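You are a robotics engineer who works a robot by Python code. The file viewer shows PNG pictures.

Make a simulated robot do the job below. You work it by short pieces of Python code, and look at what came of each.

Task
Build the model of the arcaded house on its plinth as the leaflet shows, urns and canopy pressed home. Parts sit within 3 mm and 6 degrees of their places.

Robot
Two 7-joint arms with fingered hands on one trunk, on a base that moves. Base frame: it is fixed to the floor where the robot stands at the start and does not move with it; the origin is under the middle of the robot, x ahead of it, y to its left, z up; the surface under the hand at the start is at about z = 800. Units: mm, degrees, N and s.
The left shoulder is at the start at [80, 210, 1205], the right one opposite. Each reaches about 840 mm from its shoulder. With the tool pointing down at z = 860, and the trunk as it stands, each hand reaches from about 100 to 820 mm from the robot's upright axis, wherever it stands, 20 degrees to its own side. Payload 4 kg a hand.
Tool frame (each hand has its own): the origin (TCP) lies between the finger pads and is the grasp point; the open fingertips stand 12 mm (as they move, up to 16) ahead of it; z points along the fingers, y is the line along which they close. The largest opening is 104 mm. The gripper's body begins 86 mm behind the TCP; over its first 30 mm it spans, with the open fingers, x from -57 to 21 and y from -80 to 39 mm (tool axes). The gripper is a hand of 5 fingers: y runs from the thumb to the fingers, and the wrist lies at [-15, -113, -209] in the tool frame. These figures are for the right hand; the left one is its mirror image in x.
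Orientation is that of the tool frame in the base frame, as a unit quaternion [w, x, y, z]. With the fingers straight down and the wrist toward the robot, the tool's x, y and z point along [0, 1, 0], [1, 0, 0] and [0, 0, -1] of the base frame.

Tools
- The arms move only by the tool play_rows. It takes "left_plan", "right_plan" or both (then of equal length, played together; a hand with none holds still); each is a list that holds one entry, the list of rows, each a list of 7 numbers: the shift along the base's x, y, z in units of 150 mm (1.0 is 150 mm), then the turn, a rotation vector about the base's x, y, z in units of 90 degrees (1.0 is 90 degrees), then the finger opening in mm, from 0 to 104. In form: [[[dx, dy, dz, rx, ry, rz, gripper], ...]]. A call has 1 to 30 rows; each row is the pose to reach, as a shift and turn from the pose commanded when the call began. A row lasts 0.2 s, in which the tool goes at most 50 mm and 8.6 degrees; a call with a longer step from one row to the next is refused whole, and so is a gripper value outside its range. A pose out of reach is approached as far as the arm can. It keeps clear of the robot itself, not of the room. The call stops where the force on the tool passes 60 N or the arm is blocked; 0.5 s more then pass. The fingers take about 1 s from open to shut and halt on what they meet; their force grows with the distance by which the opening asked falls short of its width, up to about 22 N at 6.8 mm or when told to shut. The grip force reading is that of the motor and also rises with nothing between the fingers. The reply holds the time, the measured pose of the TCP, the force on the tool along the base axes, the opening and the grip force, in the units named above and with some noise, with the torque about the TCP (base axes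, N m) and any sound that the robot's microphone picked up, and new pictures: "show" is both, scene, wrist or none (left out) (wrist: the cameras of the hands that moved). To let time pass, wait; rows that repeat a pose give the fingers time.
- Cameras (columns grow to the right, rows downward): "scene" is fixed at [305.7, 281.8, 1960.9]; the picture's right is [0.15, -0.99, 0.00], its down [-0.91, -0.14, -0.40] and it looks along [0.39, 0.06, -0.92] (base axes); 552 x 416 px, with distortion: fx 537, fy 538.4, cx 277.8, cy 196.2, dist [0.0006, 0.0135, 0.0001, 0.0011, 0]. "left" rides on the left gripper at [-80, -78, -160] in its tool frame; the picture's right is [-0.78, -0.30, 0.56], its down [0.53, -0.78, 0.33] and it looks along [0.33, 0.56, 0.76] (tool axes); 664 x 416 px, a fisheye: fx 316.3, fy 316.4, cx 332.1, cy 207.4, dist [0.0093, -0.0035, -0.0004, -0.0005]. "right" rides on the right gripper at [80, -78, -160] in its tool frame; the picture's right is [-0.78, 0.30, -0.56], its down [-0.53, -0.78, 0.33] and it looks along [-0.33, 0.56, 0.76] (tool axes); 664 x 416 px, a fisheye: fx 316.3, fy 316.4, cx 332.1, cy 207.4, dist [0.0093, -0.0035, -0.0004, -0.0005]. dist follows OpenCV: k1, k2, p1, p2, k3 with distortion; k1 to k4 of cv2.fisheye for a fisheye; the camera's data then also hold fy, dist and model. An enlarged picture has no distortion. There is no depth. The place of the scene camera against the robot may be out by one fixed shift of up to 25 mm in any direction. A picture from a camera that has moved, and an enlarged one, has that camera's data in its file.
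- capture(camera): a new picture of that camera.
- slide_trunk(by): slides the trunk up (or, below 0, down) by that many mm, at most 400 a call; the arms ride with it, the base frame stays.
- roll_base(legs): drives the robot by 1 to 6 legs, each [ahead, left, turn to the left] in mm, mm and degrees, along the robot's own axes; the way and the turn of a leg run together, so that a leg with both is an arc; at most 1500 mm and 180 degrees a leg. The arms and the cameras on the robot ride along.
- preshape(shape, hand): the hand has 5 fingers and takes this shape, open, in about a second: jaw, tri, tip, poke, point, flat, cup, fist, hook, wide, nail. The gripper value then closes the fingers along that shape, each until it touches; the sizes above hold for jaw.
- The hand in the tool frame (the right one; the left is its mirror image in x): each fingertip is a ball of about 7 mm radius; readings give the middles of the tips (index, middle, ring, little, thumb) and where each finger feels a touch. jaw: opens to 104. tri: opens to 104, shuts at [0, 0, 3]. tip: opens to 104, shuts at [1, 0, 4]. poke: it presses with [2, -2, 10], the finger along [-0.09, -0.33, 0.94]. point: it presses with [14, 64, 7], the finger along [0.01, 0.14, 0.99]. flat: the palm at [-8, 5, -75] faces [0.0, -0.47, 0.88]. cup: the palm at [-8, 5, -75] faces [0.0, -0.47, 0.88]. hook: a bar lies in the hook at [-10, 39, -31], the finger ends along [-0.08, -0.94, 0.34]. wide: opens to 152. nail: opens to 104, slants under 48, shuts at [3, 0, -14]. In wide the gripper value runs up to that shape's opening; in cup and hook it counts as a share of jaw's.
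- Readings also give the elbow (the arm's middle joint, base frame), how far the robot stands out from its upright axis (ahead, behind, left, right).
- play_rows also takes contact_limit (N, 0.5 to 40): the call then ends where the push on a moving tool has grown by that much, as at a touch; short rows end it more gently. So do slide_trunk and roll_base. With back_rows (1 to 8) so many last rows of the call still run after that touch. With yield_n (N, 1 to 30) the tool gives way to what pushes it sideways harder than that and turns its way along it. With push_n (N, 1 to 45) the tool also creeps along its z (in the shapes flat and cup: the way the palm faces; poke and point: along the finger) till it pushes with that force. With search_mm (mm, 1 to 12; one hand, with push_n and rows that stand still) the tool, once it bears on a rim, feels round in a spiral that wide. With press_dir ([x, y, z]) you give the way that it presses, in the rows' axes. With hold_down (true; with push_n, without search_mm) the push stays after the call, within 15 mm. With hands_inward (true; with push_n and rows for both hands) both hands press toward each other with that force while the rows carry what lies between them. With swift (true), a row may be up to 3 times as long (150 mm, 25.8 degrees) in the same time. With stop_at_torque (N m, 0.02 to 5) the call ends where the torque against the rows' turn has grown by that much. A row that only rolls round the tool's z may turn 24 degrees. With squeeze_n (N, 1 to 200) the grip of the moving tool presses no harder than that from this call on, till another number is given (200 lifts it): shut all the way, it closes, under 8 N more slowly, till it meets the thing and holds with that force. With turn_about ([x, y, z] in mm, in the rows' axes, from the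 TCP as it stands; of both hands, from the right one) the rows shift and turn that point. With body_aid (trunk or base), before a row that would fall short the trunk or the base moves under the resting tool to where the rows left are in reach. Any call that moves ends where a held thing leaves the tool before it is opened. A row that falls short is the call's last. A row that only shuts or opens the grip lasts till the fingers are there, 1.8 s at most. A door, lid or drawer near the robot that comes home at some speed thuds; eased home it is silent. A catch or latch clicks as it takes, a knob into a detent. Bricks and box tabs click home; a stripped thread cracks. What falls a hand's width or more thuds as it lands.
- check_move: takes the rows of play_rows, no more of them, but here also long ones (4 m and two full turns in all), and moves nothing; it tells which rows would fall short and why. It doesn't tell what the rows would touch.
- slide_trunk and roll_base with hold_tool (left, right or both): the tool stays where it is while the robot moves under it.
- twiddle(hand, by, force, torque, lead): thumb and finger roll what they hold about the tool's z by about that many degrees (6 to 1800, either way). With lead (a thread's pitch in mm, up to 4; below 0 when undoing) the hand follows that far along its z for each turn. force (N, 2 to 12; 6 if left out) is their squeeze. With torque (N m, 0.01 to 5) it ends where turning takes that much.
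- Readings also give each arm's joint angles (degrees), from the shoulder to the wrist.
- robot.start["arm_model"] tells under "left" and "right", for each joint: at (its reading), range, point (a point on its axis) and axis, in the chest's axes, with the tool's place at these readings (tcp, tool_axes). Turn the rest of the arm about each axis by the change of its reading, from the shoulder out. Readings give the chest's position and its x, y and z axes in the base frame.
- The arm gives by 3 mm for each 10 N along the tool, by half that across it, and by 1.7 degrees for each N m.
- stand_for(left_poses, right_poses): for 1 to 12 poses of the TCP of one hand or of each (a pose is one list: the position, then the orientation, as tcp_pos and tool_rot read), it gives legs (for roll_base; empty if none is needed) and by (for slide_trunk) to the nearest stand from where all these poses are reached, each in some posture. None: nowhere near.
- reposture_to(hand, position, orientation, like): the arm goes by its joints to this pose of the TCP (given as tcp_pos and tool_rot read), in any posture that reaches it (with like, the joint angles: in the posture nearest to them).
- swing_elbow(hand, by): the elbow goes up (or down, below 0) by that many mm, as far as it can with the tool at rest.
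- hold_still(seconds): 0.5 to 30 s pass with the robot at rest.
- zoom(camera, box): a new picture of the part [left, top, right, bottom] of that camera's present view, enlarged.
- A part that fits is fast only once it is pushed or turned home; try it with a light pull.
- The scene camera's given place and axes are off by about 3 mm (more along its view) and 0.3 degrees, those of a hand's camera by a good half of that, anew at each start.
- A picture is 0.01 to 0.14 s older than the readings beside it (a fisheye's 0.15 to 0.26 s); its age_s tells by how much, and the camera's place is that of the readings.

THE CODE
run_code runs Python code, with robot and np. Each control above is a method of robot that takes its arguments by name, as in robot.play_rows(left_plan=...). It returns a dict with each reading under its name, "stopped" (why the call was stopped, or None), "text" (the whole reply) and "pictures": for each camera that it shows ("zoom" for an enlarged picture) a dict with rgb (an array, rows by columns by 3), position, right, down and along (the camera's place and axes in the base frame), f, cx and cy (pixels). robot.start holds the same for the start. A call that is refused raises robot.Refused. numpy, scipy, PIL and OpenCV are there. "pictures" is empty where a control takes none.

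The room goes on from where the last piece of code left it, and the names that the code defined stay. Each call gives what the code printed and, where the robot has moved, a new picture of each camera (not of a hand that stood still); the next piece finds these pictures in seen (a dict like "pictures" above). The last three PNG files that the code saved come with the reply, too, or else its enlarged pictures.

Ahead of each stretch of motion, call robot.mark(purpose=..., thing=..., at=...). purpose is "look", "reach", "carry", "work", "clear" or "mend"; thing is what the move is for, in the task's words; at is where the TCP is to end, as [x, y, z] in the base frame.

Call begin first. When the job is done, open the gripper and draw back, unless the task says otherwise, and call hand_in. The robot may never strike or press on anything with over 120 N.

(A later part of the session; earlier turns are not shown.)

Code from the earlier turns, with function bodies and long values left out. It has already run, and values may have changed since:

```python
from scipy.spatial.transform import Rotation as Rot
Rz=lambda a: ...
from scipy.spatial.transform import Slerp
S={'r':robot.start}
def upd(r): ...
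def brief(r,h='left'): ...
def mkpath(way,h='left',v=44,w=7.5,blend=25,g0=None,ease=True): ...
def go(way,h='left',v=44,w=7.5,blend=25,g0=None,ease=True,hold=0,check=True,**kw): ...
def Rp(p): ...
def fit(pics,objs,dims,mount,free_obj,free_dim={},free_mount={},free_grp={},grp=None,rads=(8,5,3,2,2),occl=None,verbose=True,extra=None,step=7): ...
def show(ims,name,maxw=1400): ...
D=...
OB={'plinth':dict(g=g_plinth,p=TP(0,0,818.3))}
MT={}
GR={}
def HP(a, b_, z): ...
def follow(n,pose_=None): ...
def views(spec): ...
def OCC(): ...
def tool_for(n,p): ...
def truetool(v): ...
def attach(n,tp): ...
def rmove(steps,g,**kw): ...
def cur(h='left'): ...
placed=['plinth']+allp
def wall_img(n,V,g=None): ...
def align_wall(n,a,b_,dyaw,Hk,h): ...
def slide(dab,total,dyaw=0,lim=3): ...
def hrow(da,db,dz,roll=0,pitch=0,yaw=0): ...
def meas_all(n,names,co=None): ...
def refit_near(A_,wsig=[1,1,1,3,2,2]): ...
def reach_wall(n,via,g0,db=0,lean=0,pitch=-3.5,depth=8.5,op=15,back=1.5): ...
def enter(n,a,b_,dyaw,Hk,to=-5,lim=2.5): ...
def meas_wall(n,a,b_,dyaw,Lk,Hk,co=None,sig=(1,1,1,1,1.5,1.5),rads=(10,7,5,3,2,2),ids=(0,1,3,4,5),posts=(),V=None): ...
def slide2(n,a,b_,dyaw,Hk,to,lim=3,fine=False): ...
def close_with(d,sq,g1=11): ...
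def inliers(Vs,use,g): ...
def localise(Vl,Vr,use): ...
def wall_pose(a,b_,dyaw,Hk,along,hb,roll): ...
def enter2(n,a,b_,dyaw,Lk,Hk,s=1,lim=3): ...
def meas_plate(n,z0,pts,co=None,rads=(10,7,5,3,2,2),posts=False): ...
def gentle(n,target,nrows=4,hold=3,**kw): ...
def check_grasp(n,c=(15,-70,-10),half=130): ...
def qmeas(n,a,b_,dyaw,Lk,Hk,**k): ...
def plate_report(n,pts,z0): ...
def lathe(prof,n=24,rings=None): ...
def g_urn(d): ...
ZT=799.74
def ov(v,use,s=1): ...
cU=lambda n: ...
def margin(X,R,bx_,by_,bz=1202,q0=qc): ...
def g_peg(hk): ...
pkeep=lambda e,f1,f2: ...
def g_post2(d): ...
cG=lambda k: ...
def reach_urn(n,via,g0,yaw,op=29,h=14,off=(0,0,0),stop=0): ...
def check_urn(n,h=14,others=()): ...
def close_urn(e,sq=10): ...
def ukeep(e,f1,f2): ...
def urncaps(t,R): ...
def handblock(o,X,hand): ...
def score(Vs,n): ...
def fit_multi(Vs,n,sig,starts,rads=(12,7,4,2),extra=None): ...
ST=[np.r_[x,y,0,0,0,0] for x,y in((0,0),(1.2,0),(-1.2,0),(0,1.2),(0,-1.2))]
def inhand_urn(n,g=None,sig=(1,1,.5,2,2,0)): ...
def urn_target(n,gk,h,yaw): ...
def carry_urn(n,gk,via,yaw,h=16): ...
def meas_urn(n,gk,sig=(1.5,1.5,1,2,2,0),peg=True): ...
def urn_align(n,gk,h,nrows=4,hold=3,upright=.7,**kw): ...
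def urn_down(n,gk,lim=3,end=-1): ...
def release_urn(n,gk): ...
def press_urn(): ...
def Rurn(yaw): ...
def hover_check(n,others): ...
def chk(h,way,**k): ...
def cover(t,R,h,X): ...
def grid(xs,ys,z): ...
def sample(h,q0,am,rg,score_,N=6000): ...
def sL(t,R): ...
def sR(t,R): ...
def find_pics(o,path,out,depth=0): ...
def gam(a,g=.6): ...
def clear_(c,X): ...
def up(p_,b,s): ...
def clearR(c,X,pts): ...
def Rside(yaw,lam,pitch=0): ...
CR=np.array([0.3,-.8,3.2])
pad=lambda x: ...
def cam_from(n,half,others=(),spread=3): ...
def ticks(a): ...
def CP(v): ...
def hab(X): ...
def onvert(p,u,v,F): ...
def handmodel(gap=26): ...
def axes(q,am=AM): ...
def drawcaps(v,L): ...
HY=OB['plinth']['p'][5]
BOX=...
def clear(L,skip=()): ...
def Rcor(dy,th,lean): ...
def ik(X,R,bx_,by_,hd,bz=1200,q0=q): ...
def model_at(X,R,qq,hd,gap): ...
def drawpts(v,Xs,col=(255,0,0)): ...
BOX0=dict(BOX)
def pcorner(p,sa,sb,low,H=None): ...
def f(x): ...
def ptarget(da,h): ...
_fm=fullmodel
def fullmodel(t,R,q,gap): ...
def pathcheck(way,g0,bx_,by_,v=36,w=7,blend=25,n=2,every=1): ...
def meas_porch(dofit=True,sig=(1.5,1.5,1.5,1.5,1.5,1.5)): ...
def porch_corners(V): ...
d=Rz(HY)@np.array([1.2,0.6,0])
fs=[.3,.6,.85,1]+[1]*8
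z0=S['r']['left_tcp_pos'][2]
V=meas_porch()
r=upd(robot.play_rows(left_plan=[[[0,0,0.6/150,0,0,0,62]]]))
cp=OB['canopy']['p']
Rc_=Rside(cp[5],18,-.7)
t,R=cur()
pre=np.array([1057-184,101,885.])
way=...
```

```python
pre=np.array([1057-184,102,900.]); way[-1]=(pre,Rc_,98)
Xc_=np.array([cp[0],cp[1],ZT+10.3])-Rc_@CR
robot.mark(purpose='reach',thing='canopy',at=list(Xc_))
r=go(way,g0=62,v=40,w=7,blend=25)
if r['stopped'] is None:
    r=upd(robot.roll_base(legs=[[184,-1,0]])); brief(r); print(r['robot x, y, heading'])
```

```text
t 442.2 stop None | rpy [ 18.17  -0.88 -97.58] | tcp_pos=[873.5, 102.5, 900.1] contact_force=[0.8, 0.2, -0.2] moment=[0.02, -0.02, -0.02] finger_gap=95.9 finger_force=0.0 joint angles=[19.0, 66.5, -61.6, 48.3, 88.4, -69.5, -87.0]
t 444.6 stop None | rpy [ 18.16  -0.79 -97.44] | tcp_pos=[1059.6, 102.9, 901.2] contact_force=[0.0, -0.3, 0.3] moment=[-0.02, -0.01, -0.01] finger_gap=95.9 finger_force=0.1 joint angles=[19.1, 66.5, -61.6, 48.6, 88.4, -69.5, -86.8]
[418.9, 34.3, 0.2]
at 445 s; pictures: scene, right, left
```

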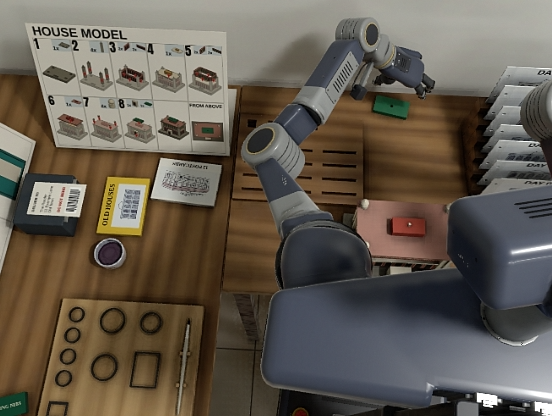

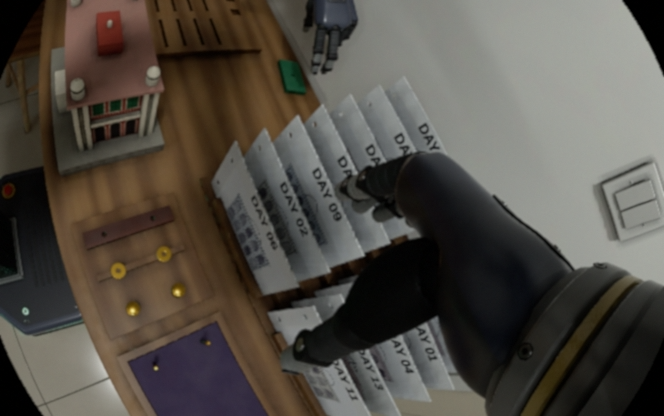

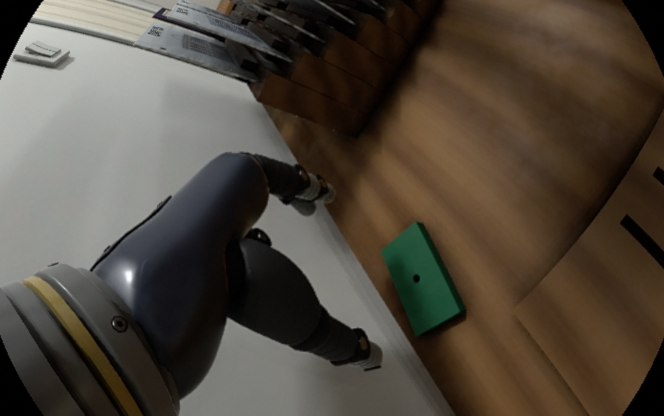

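```python
Rc_=Rside(cp[5],14,-.7); Xc_=np.array([cp[0],cp[1],ZT+9.8])-Rc_@CR
rd=np.array(S['r']['left_tcp_pos']); t,R=cur(); print(t,rd)
S['tp']=(rd+[-.2,-2.3,.2],R); S['tpt']=S['r']['time']
qq,e=ik(Xc_,Rc_,419,34,0,1202,np.array(S['r']['left_joint angles'])); print(np.round(qq),e,{k_:round(float(v)) for k_,v in sorted(clear(model_at(Xc_,Rc_,qq,0,98)).items(),key=lambda x:x[1])[:5]})
t=S['tp'][0]; print(robot.check_move(left_plan=[mkpath([(Xc_,Rc_,100)],'left',30,6,0,98,True)])['text'])
robot.mark(purpose='reach',thing='canopy',at=list(Xc_))
r=go([(Xc_+[0,0,20],Rc_,102)],g0=98,v=24,blend=0,hold=3); print(r['left_fingertips'])
V=cam_from('canopy',85); t,R=cur(); print('needed',Xc_-t,Rot.from_matrix(Rc_@R.T).as_rotvec(degrees=True))
```

```text
[1061.05  102.15  901.22] [1059.6  102.9  901.2]
[   8.   65.  -59.   24.   92.  -67. -102.] 0.00016101900402513232 {('hand', 'canopy'): -2, ('hand', 'table'): 0, ('hand', 'wall'): 30, ('wrist', 'wall'): 32, ('flange', 'wall'): 34}
every row is in reach
left fingertips at the last pose, as now bent (base frame): [[1051.0, 52.0, 808.0], [1069.0, 49.0, 812.0], [1078.0, 113.0, 873.0], [1088.0, 112.0, 882.0], [1074.0, 161.0, 809.0]]
t 446.2 stop None | rpy [ 13.62  -0.62 -97.35] | tcp_pos=[1066.8, 104.1, 831.8] contact_force=[0.5, -0.7, -0.4] moment=[0.04, 0.01, 0.0] finger_gap=96.7 finger_force=0.0 joint angles=[10.9, 64.8, -58.8, 30.3, 90.0, -68.5, -97.6]
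[[-9.4, 56.6, 2.3], [8.7, 58.2, 2.5], [24.7, -7.6, -55.9], [37.9, -7.7, -61.5], [-0.3, -57.9, 1.8]]
fit n 262 found 1.00 med 0.17 px
   canopy [1067.03  103.48  811.35    0.      0.     -7.28] sd [0.03 0.03 0.06]
grp [-0.78 -3.46  0.61  0.13 -0.04 -0.01] true tool [1067.01  101.07  831.31]
needed [ -1.14   1.79 -18.72] [-0.15 -0.17  0.13]
at 446 s; pictures: scene, left, a.png
```

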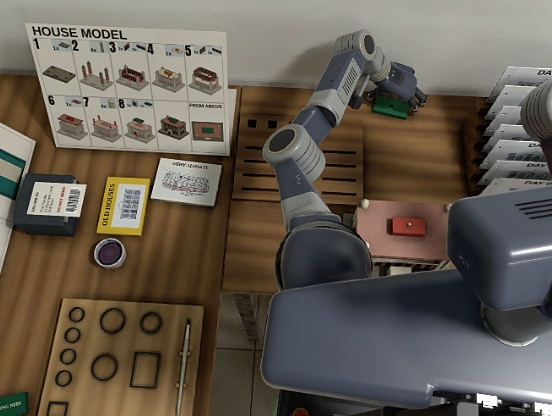

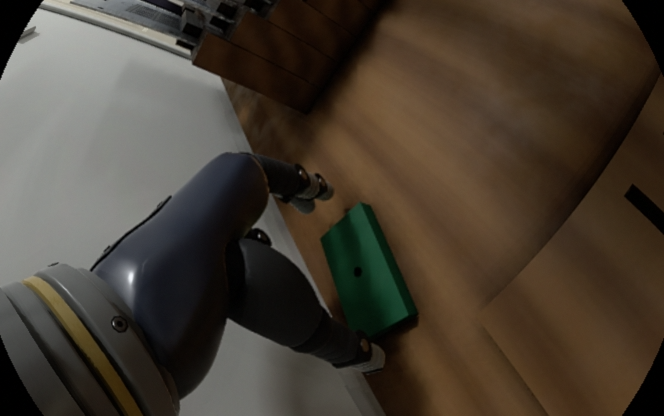

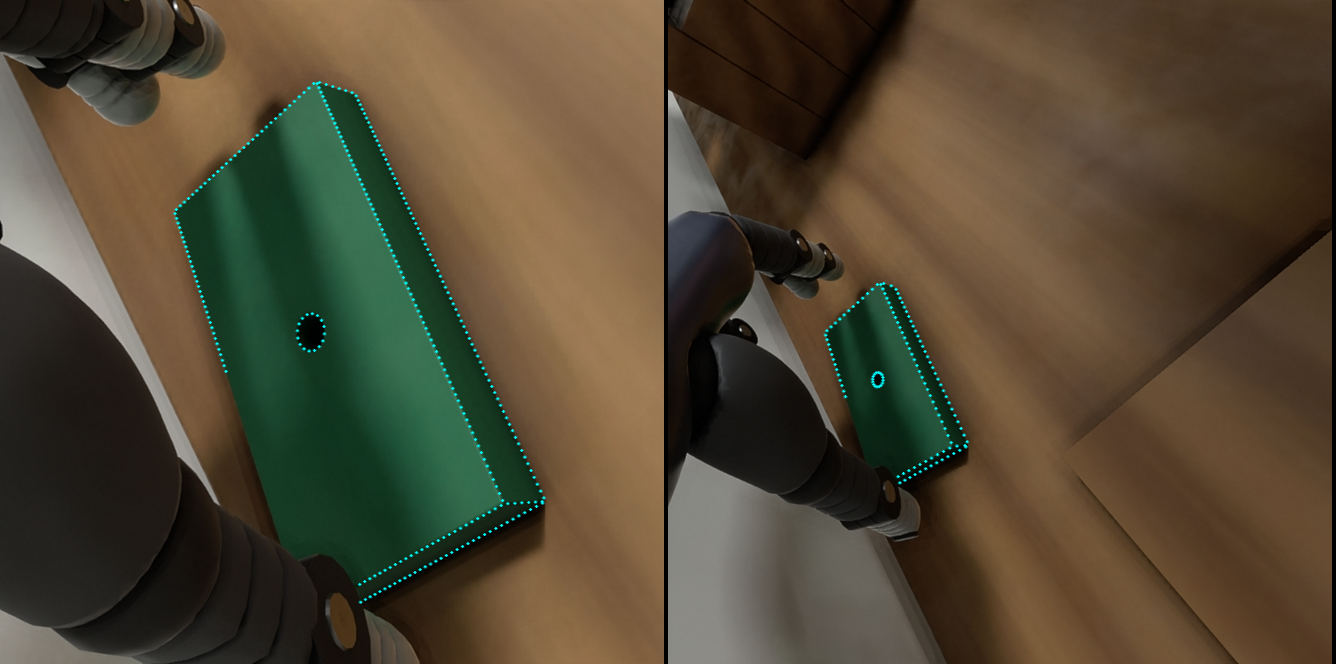

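```python
e=Xc_-t; d=np.r_[e[:2],0]
steps=[list(d*f+[0,0,-dz]) for f,dz in [(.5,1.5),(1,5),(1,10),(1,14.5),(1,17.2),(1,18.4),(1,18.4)]]
r=rmove(steps,102,contact_limit=2.5)
if r['stopped'] is None:
    r=upd(robot.play_rows(left_plan=[[[0,0,0,0,0,0,92],[0,0,0,0,0,0,0],[0,0,0,0,0,0,0],[0,0,0,0,0,0,0]]],squeeze_n=14)); brief(r); print(r['left_fingertips'])
    V,tp=views([('left',cp[:3],90),('scene',cp[:3],22),('right',cp[:3],30)])
    GR[V[0]['grp']]=np.array([-0.78,-3.46,0.61,0.13,-0.04,-0.01])
    show([gam(ov(V[0],['canopy'])),gam(ov(V[1],['canopy'])),gam(V[2]['rgb'])],'a.png',1990)
```

```text
t 447.8 stop None | rpy [ 13.73  -0.62 -97.35] | tcp_pos=[1065.9, 106.3, 814.4] contact_force=[0.1, -0.6, 0.5] moment=[0.02, 0.0, 0.03] finger_gap=96.7 finger_force=0.0 joint angles=[10.5, 63.5, -58.3, 28.5, 89.9, -67.4, -99.8]
t 449.6 stop None | rpy [ 13.73  -0.62 -97.35] | tcp_pos=[1065.9, 106.3, 814.3] contact_force=[1.9, -0.2, -0.1] moment=[0.02, -0.03, -0.02] finger_gap=86.8 finger_force=13.9 joint angles=[10.5, 63.5, -58.3, 28.6, 89.9, -67.4, -99.8]
   >> left_touch: [[-8.9, 43.5, 0.7], [9.9, 44.4, 3.5], -, -, [0.7, -39.6, 2.1]]
[[-7.3, 47.7, 4.9], [8.5, 49.4, 3.8], [24.9, -5.7, -65.4], [36.3, -6.5, -69.8], [-0.1, -44.8, 3.6]]
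at 450 s; pictures: scene, left, a.png
```

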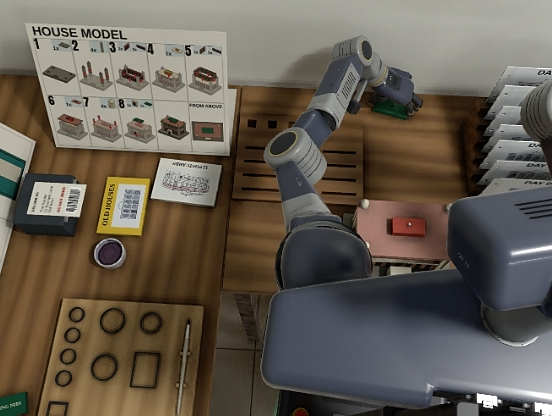

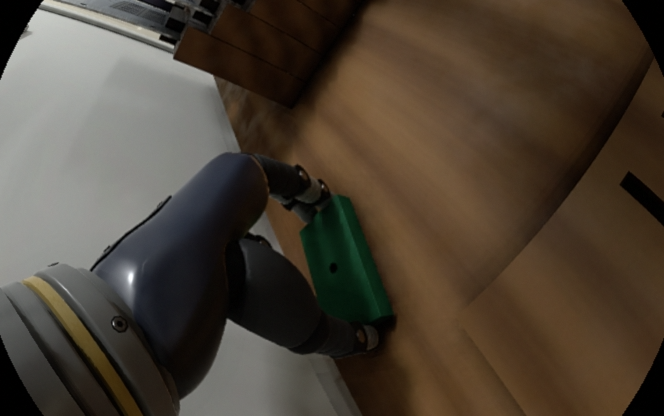

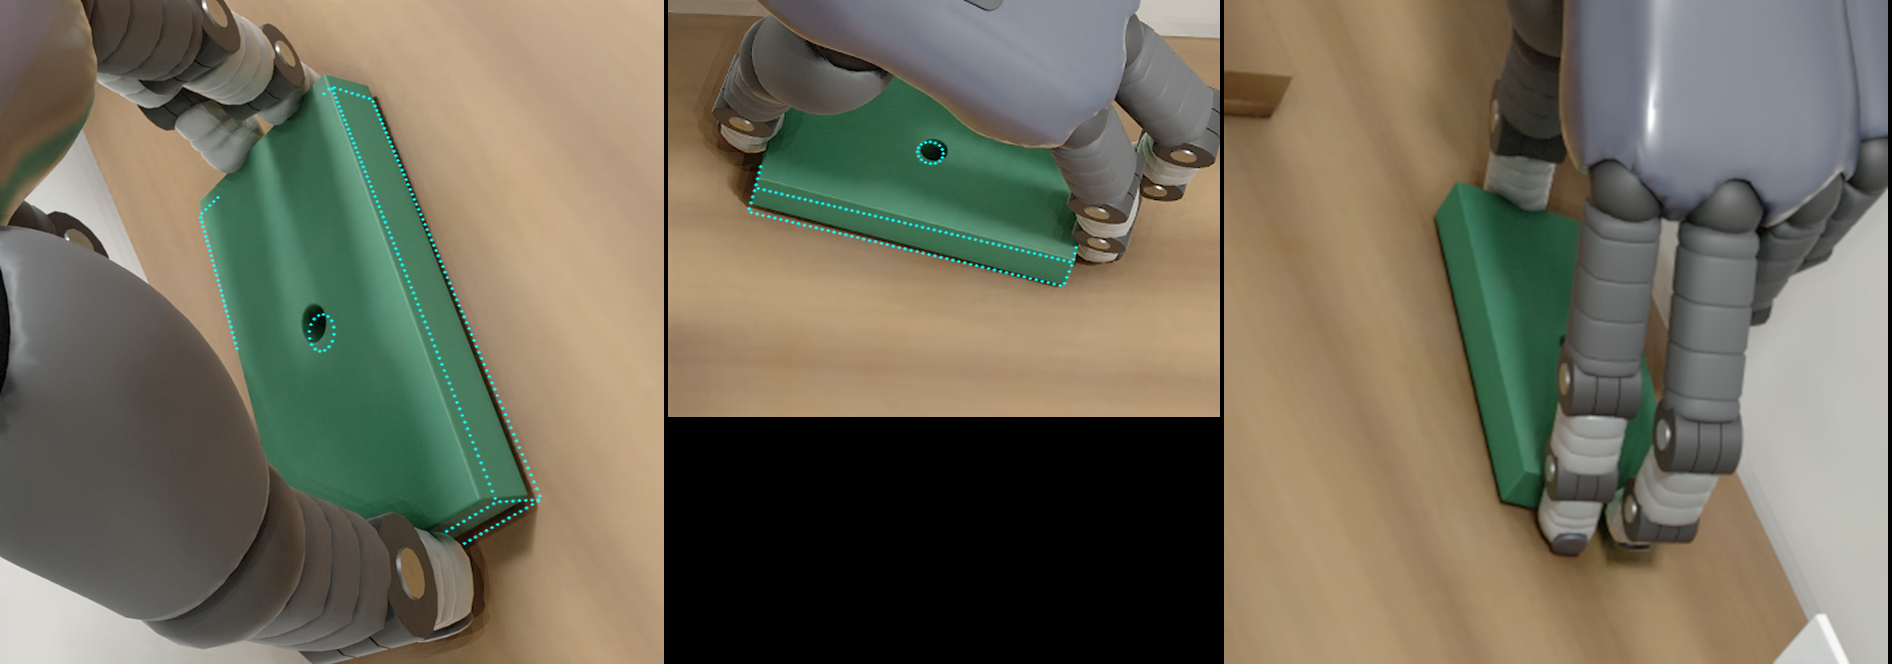

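```python
tt=truetool(V[0]); S['tp']=tt; S['tpt']=S['r']['time']
def cancaps(tt): return [(a,b,r_) for a,b,r_,nm in _fm(*tt,np.array(S['r']['left_joint angles']),80) if nm=='hand']
V[0]['hand']=V[1]['hand']=cancaps(tt)
print(fit_multi([V[0],V[1]],'canopy',(2,2,1.5,2,2,2),ST,rads=(16,10,5,3,2)),OB['canopy']['p']); attach('canopy',tt); print(OB['canopy']['inhand'])
def ctarget(h): return np.r_[OB['g0']['p'][:3]+[0,0,h+D['ch']],0,0,OB['roof']['p'][5]+.15]
td,Rd=tool_for('canopy',ctarget(15)); print(td)
for bx_ in (250,280,310):
    qq,e=ik(td,Rd,bx_,34,0,1202,np.array(S['r']['left_joint angles'])); print(bx_,np.round(qq),e)
show([gam(ov(V[0],['canopy'])),gam(ov(V[1],['canopy']))],'a.png',1990)
```

```text
(np.float64(230.685214939609), 342) [1065.82  102.56  813.74    0.26    2.76   -8.65]
(array([1.99, 0.41, 1.92]), array([[ 0.96,  0.02,  0.29],
       [ 0.02, -1.  ,  0.02],
       [ 0.29, -0.01, -0.96]]))
[700.62  72.47 976.04]
250 [ 32.  49. -59. 108.  60. -84. -36.] 0.00021441525604664499
280 [ 33.  45. -59. 114.  57. -88. -34.] 0.00022216347891232914
310 [ 34.  41. -60. 120.  54. -91. -32.] 0.00023032190732098066
at 450 s; pictures: a.png
```

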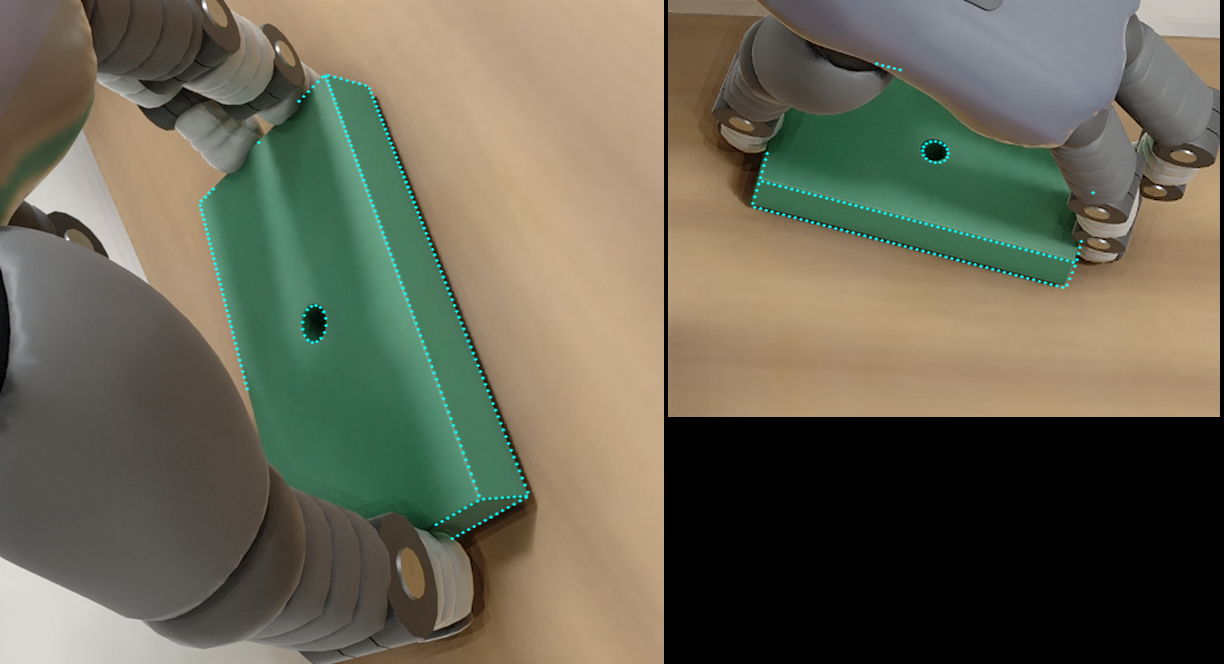

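```python
t,R=cur(); pre=td+[129,0,22]; sl=Slerp([0,1],Rot.from_matrix([R,Rd]))
robot.mark(purpose='carry',thing='canopy onto its peg',at=list(td-[0,0,15]))
r=go([(t+[-3,0,35],R,0),(np.array([950,88,965.]),sl(.6).as_matrix(),0),(pre,Rd,0)],g0=0,v=32,blend=30); print(r['left_fingertips'])
if r['stopped'] is None:
    r=upd(robot.roll_base(legs=[[-127,0,0]])); brief(r); print(r['robot x, y, heading'])
```

```text
t 452.7 stop None | rpy [ 16.75  -1.13 -83.91] | tcp_pos=[829.6, 75.9, 997.5] contact_force=[0.1, 0.2, -0.8] moment=[0.03, 0.0, -0.04] finger_gap=84.1 finger_force=13.9 joint angles=[41.6, 60.0, -70.4, 117.5, 68.1, -78.1, -24.6]
   >> left_touch: [[-9.3, 42.9, 1.8], [8.9, 44.3, 3.6], -, -, [1.1, -41.3, 3.9]]
[[-9.2, 47.7, 4.6], [8.2, 48.9, 4.4], [25.3, -3.7, -66.7], [37.3, -6.4, -71.1], [0.4, -45.7, 3.4]]
t 454.4 stop None | rpy [ 16.75  -1.13 -83.91] | tcp_pos=[703.9, 75.1, 997.3] contact_force=[0.2, 0.7, 0.3] moment=[0.01, 0.04, 0.01] finger_gap=85.8 finger_force=14.0 joint angles=[41.5, 60.0, -70.4, 117.6, 68.1, -78.2, -24.6]
   >> left_touch: [[-9.0, 42.9, 2.1], [8.4, 44.2, 4.1], -, -, [0.0, -40.6, 2.0]]
[293.4, 33.2, 0.3]
at 454 s; pictures: scene, right, left
```

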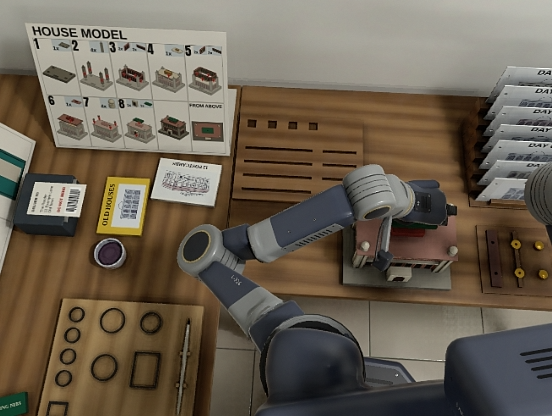

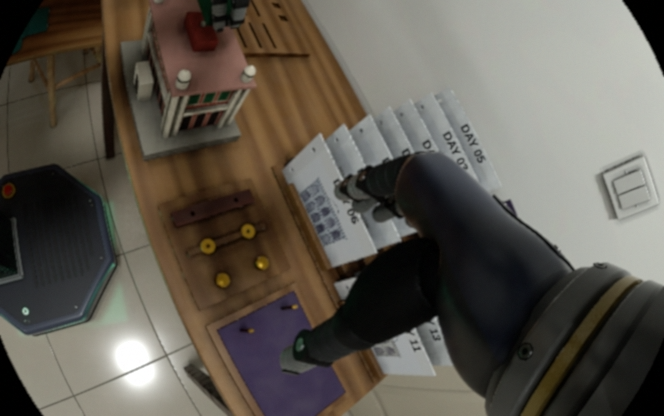

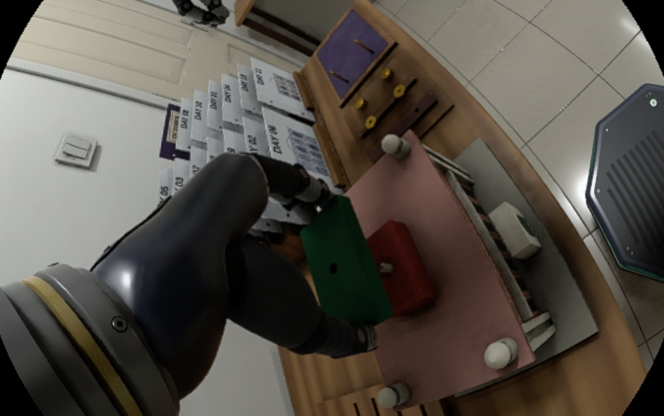

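```python
def meas_can(peg=False,sig=(1.5,1.5,1.5,1.5,1.5,1.5)):
    n='canopy'; follow(n); c=OB[n]['p'][:3]+[0,0,-6]; g=OB['g0']['p'][:3]
    V,tp=views([('left',c,88),('left',HP(-15,0,925),175),('right',c,36),('right',HP(0,0,890),95),('scene',c,26),('left',g+[0,0,4],45),('right',g+[0,0,4],22)])
    localise([V[1]],[V[3]],placed); tt=S['tp']; follow(n,tt); hc=cancaps(tt)
    for i in (0,2,4,5,6): V[i]['hand']=hc
    sc=fit_multi([V[0],V[2]],n,sig,ST,rads=(14,8,4,2)); attach(n,tt)
    if peg: fit([(V[5],['g0']),(V[6],['g0'])],OB,D,MT,{'g0':[.4,.4,0,0,0,0]},grp=GR,rads=(8,5,3),step=6,verbose=False); print('peg',hab(OB['g0']['p'][:3]),OB['g0']['p'][:3])
    p=OB[n]['p']; bot=p[:3]+Rp(p)@[0,0,-D['ch']]
    print(sc,'bottom - peg foot',np.round(bot-OB['g0']['p'][:3],2),'rot',Rot.from_matrix(Rz(-HY)@Rp(p)).as_rotvec(degrees=True),'grp',GR[V[0]['grp']],GR[V[2]['grp']],'inhand',OB[n]['inhand'][0])
    show([gam(ov(V[0],[n,'roof','g0'])),gam(ov(V[2],[n,'roof','g0'])),gam(ov(V[5],[n,'roof','g0']))],'a.png',1990)
    show([gam(ov(V[1],placed,1)),gam(ov(V[3],placed,1)),gam(ov(V[4],[n]))],'b.png',1990); return V
V=meas_can(peg=True)
```

```text
peg [ -0.2   0.2 948.1] [702.7   72.75 948.14]
(np.float64(235.69588840216656), 363) bottom - peg foot [ 6.14 -0.26 35.81] rot [-0.73  2.08 -0.55] grp [-1.28 -0.16  3.53  0.11 -0.01 -0.13] [-0.14  0.26  2.86 -0.05 -0.15  0.04] inhand [ 1.74 -0.09  1.42]
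at 454 s; pictures: a.png, b.png
```

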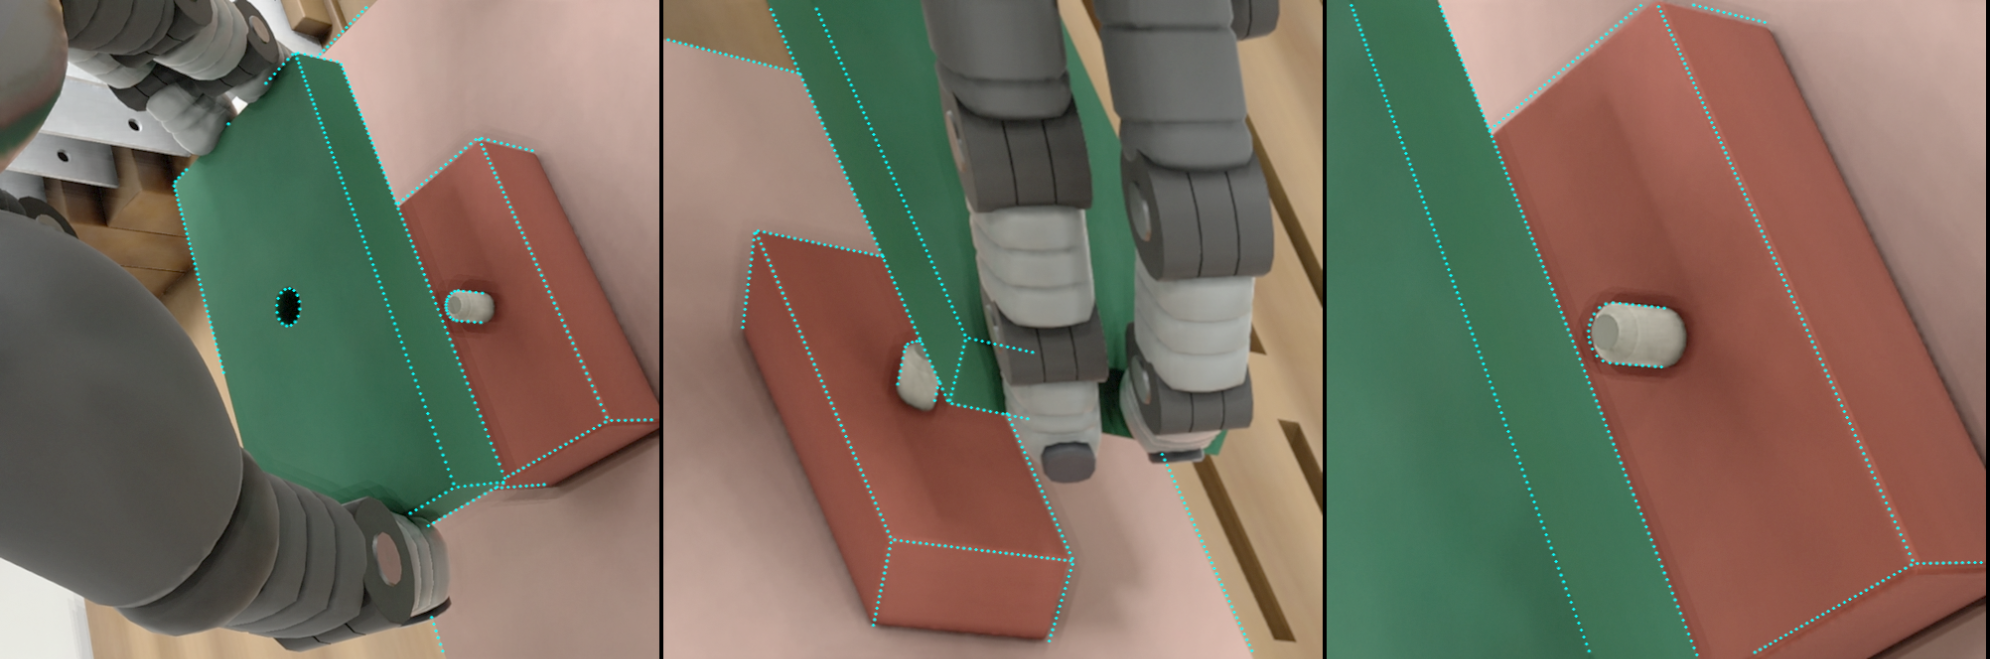

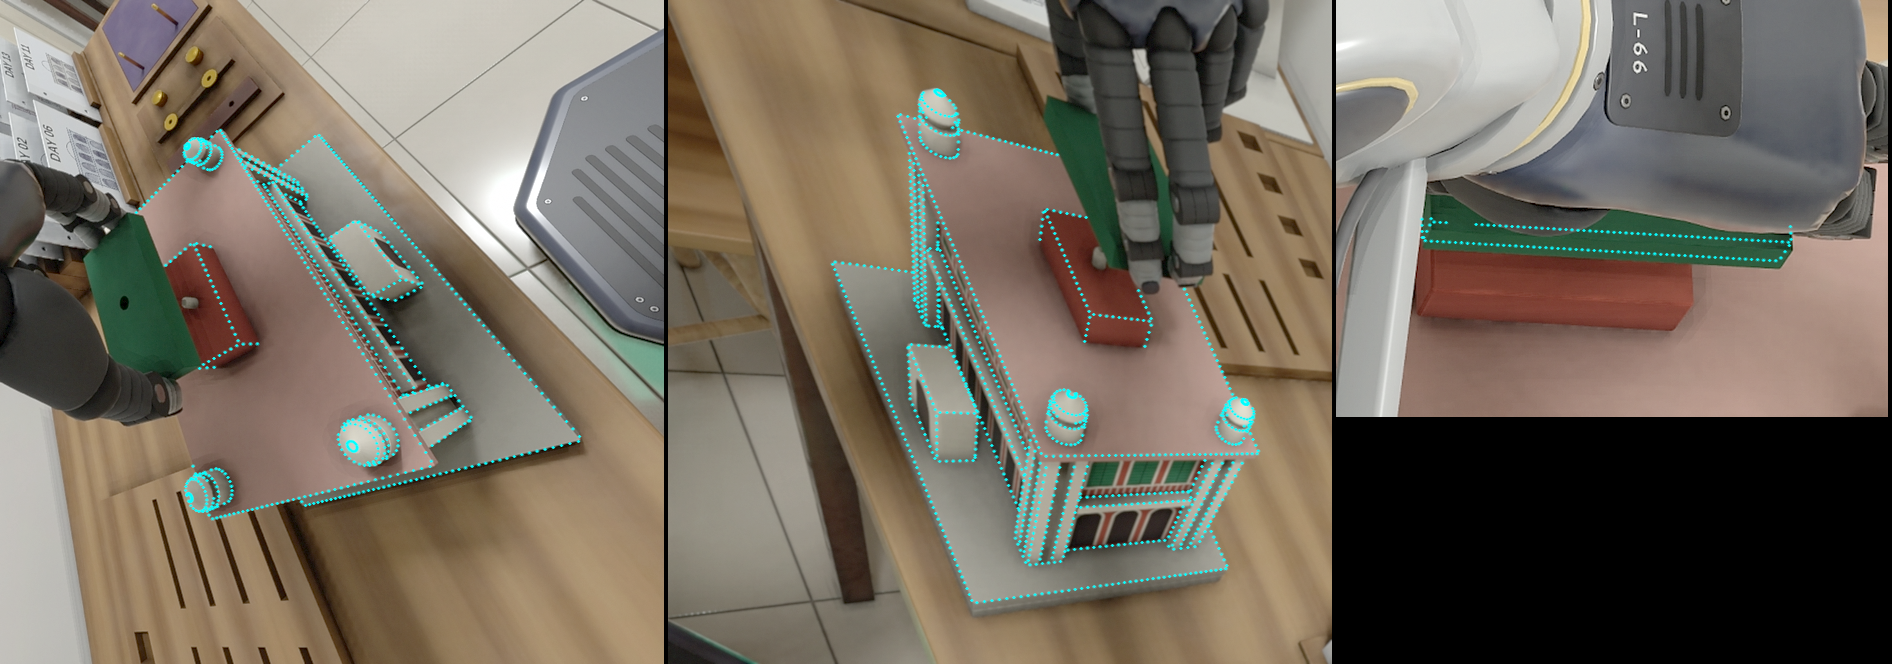

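```python
robot.mark(purpose='carry',thing='canopy onto its peg',at=list(tool_for('canopy',ctarget(0))[0]))
r=gentle('canopy',ctarget(12.5),nrows=5,hold=3)
V=meas_can()
```

```text
corr [ -6.58   0.05 -23.38   0.91  -2.01   0.37]
t 456.0 stop None | rpy [ 18.78  -0.26 -83.53] | tcp_pos=[698.6, 75.7, 973.3] contact_force=[-0.1, -0.4, -0.8] moment=[0.01, 0.03, 0.03] finger_gap=84.2 finger_force=14.6 joint angles=[44.1, 55.8, -75.7, 120.1, 61.4, -76.0, -25.3]
   >> left_touch: [[-7.6, 42.8, 1.8], [9.2, 43.4, 3.6], -, -, [0.4, -40.8, 4.7]]
(np.float64(255.98406426831218), 384) bottom - peg foot [-1.07  0.63 12.2 ] rot [-0.14  0.36 -0.1 ] grp [-1.15 -1.47  1.78  0.09  0.05 -0.03] [-1.36  1.42  0.58 -0.05 -0.07  0.14] inhand [ 2.03 -0.25  1.32]
at 456 s; pictures: scene, left, a.png, b.png
```

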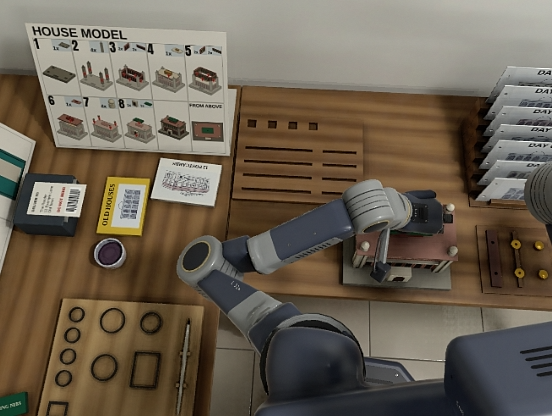

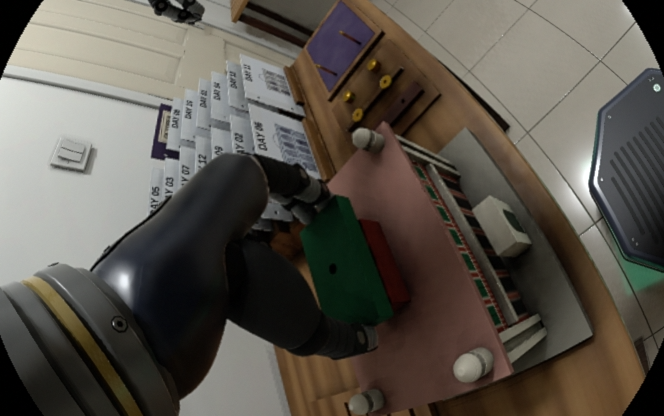

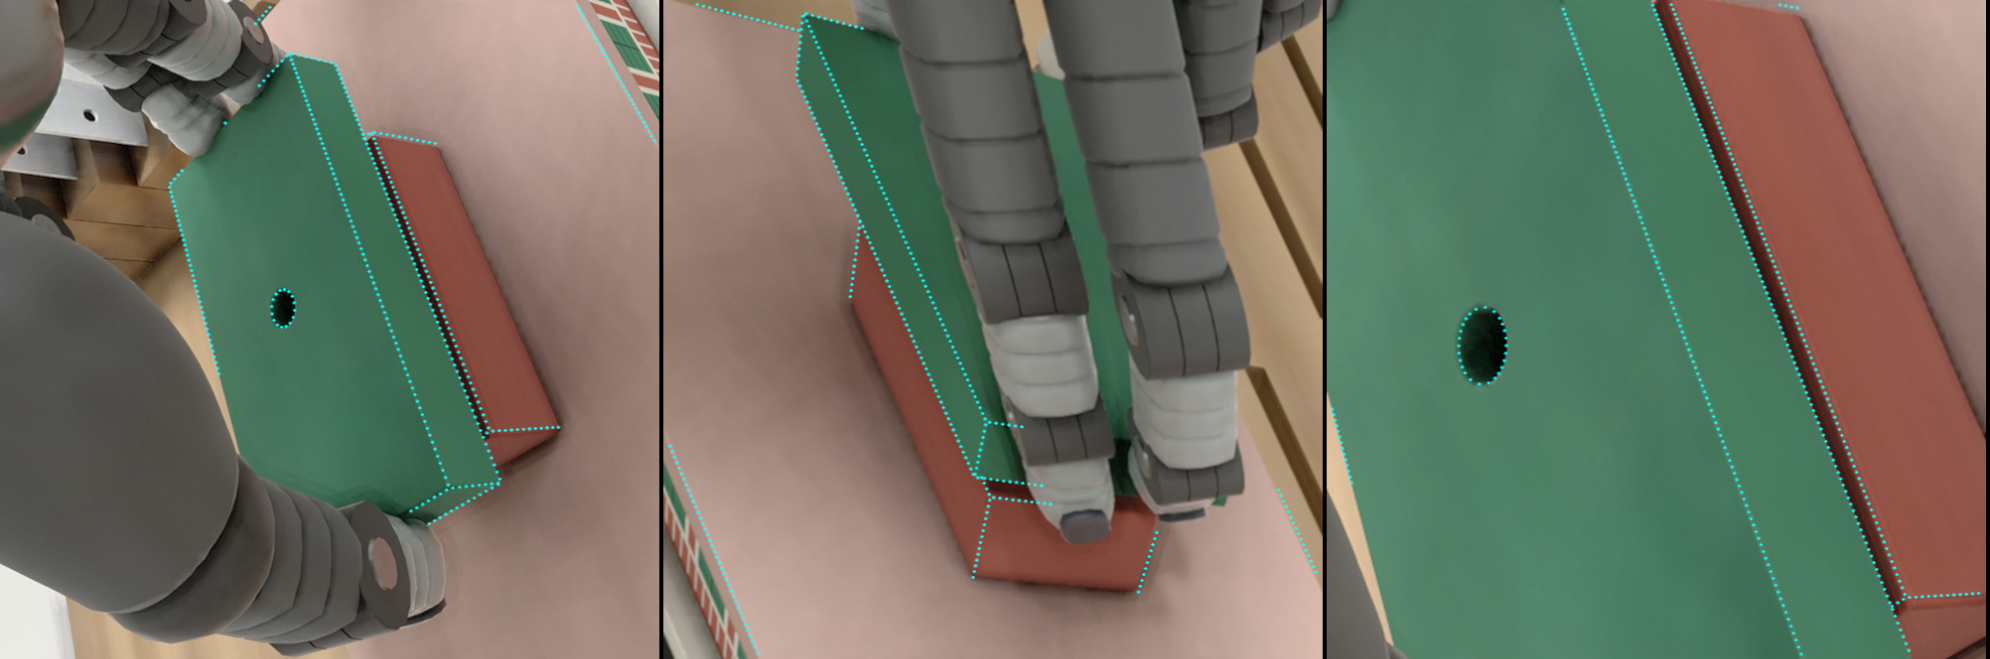

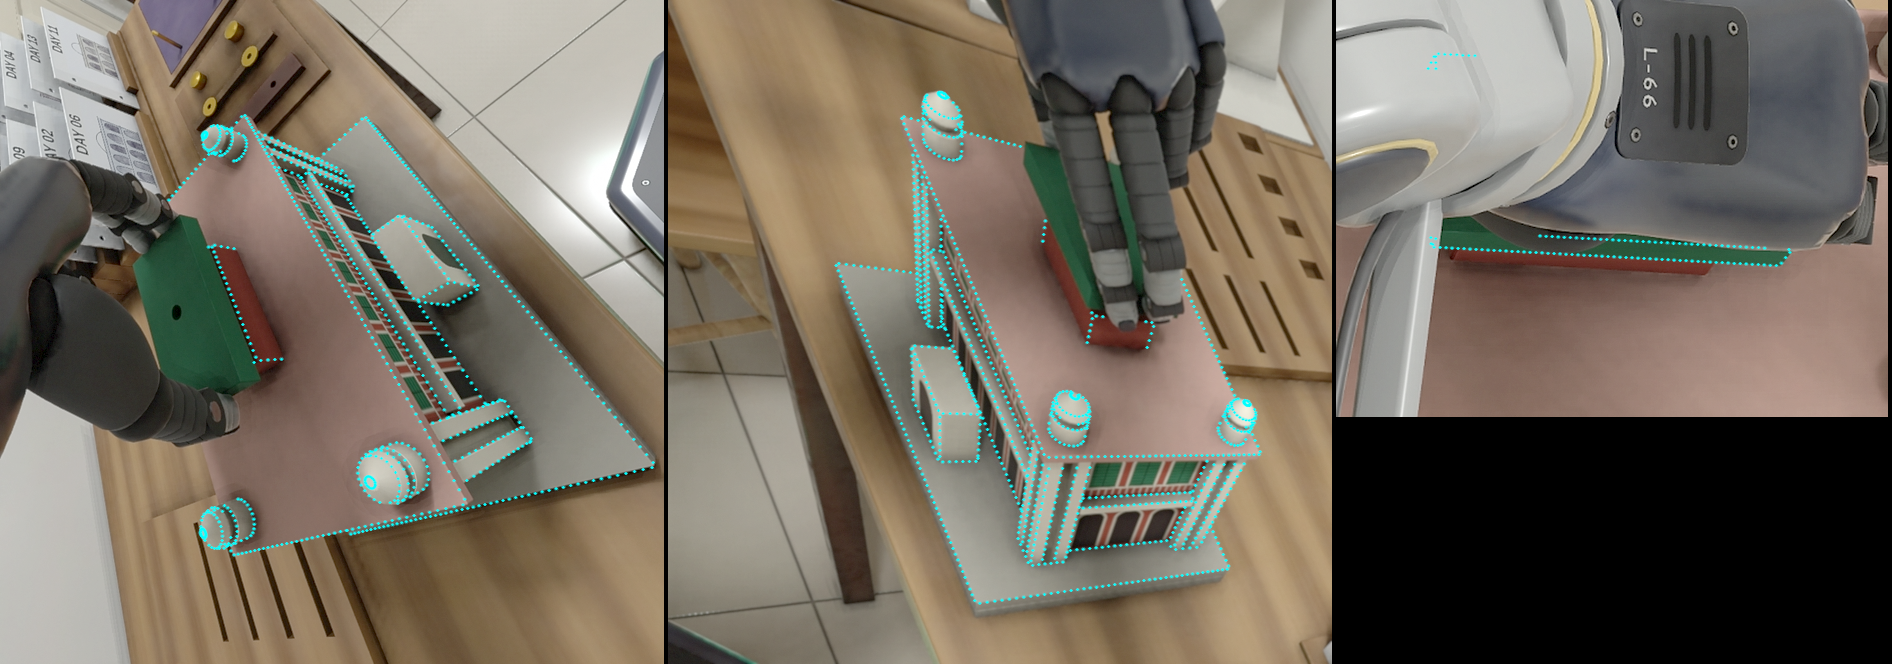

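```python
p=OB['canopy']['p']; e=p[:3]+Rp(p)@[0,0,-D['ch']]-OB['g0']['p'][:3]; h=e[2]; d=np.r_[-e[:2],0]
hs=[h,h-.5,h-1.2,h-2.1]+list(np.arange(h-3.3,-2.6,-1.3)); z0=S['r']['left_tcp_pos'][2]
r=rmove([list(d*min(1,(k+1)/2)+[0,0,x-h]) for k,x in enumerate(hs)],0,contact_limit=3); print('down',z0-r['left_tcp_pos'][2],len(hs))
V=meas_can()
```

```text
t 458.9 stop None | rpy [ 18.88  -0.49 -83.57] | tcp_pos=[699.8, 74.7, 961.8] contact_force=[0.3, 0.0, 1.3] moment=[0.0, 0.02, -0.02] finger_gap=83.9 finger_force=14.1 joint angles=[45.0, 54.0, -77.7, 119.4, 59.6, -74.7, -26.6]
   >> left_touch: [[-7.5, 43.1, 1.6], [9.2, 43.3, 3.7], -, -, [-0.7, -40.7, 4.9]]
down 11.5 13
(np.float64(258.0995277895989), 376) bottom - peg foot [ 0.03 -0.32  1.13] rot [-0.11  0.56 -0.19] grp [-1.71 -1.28  0.82  0.07  0.04 -0.07] [-1.41  1.43  0.5  -0.04 -0.07  0.13] inhand [ 2.06 -0.34  1.13]
at 459 s; pictures: scene, left, a.png, b.png
```

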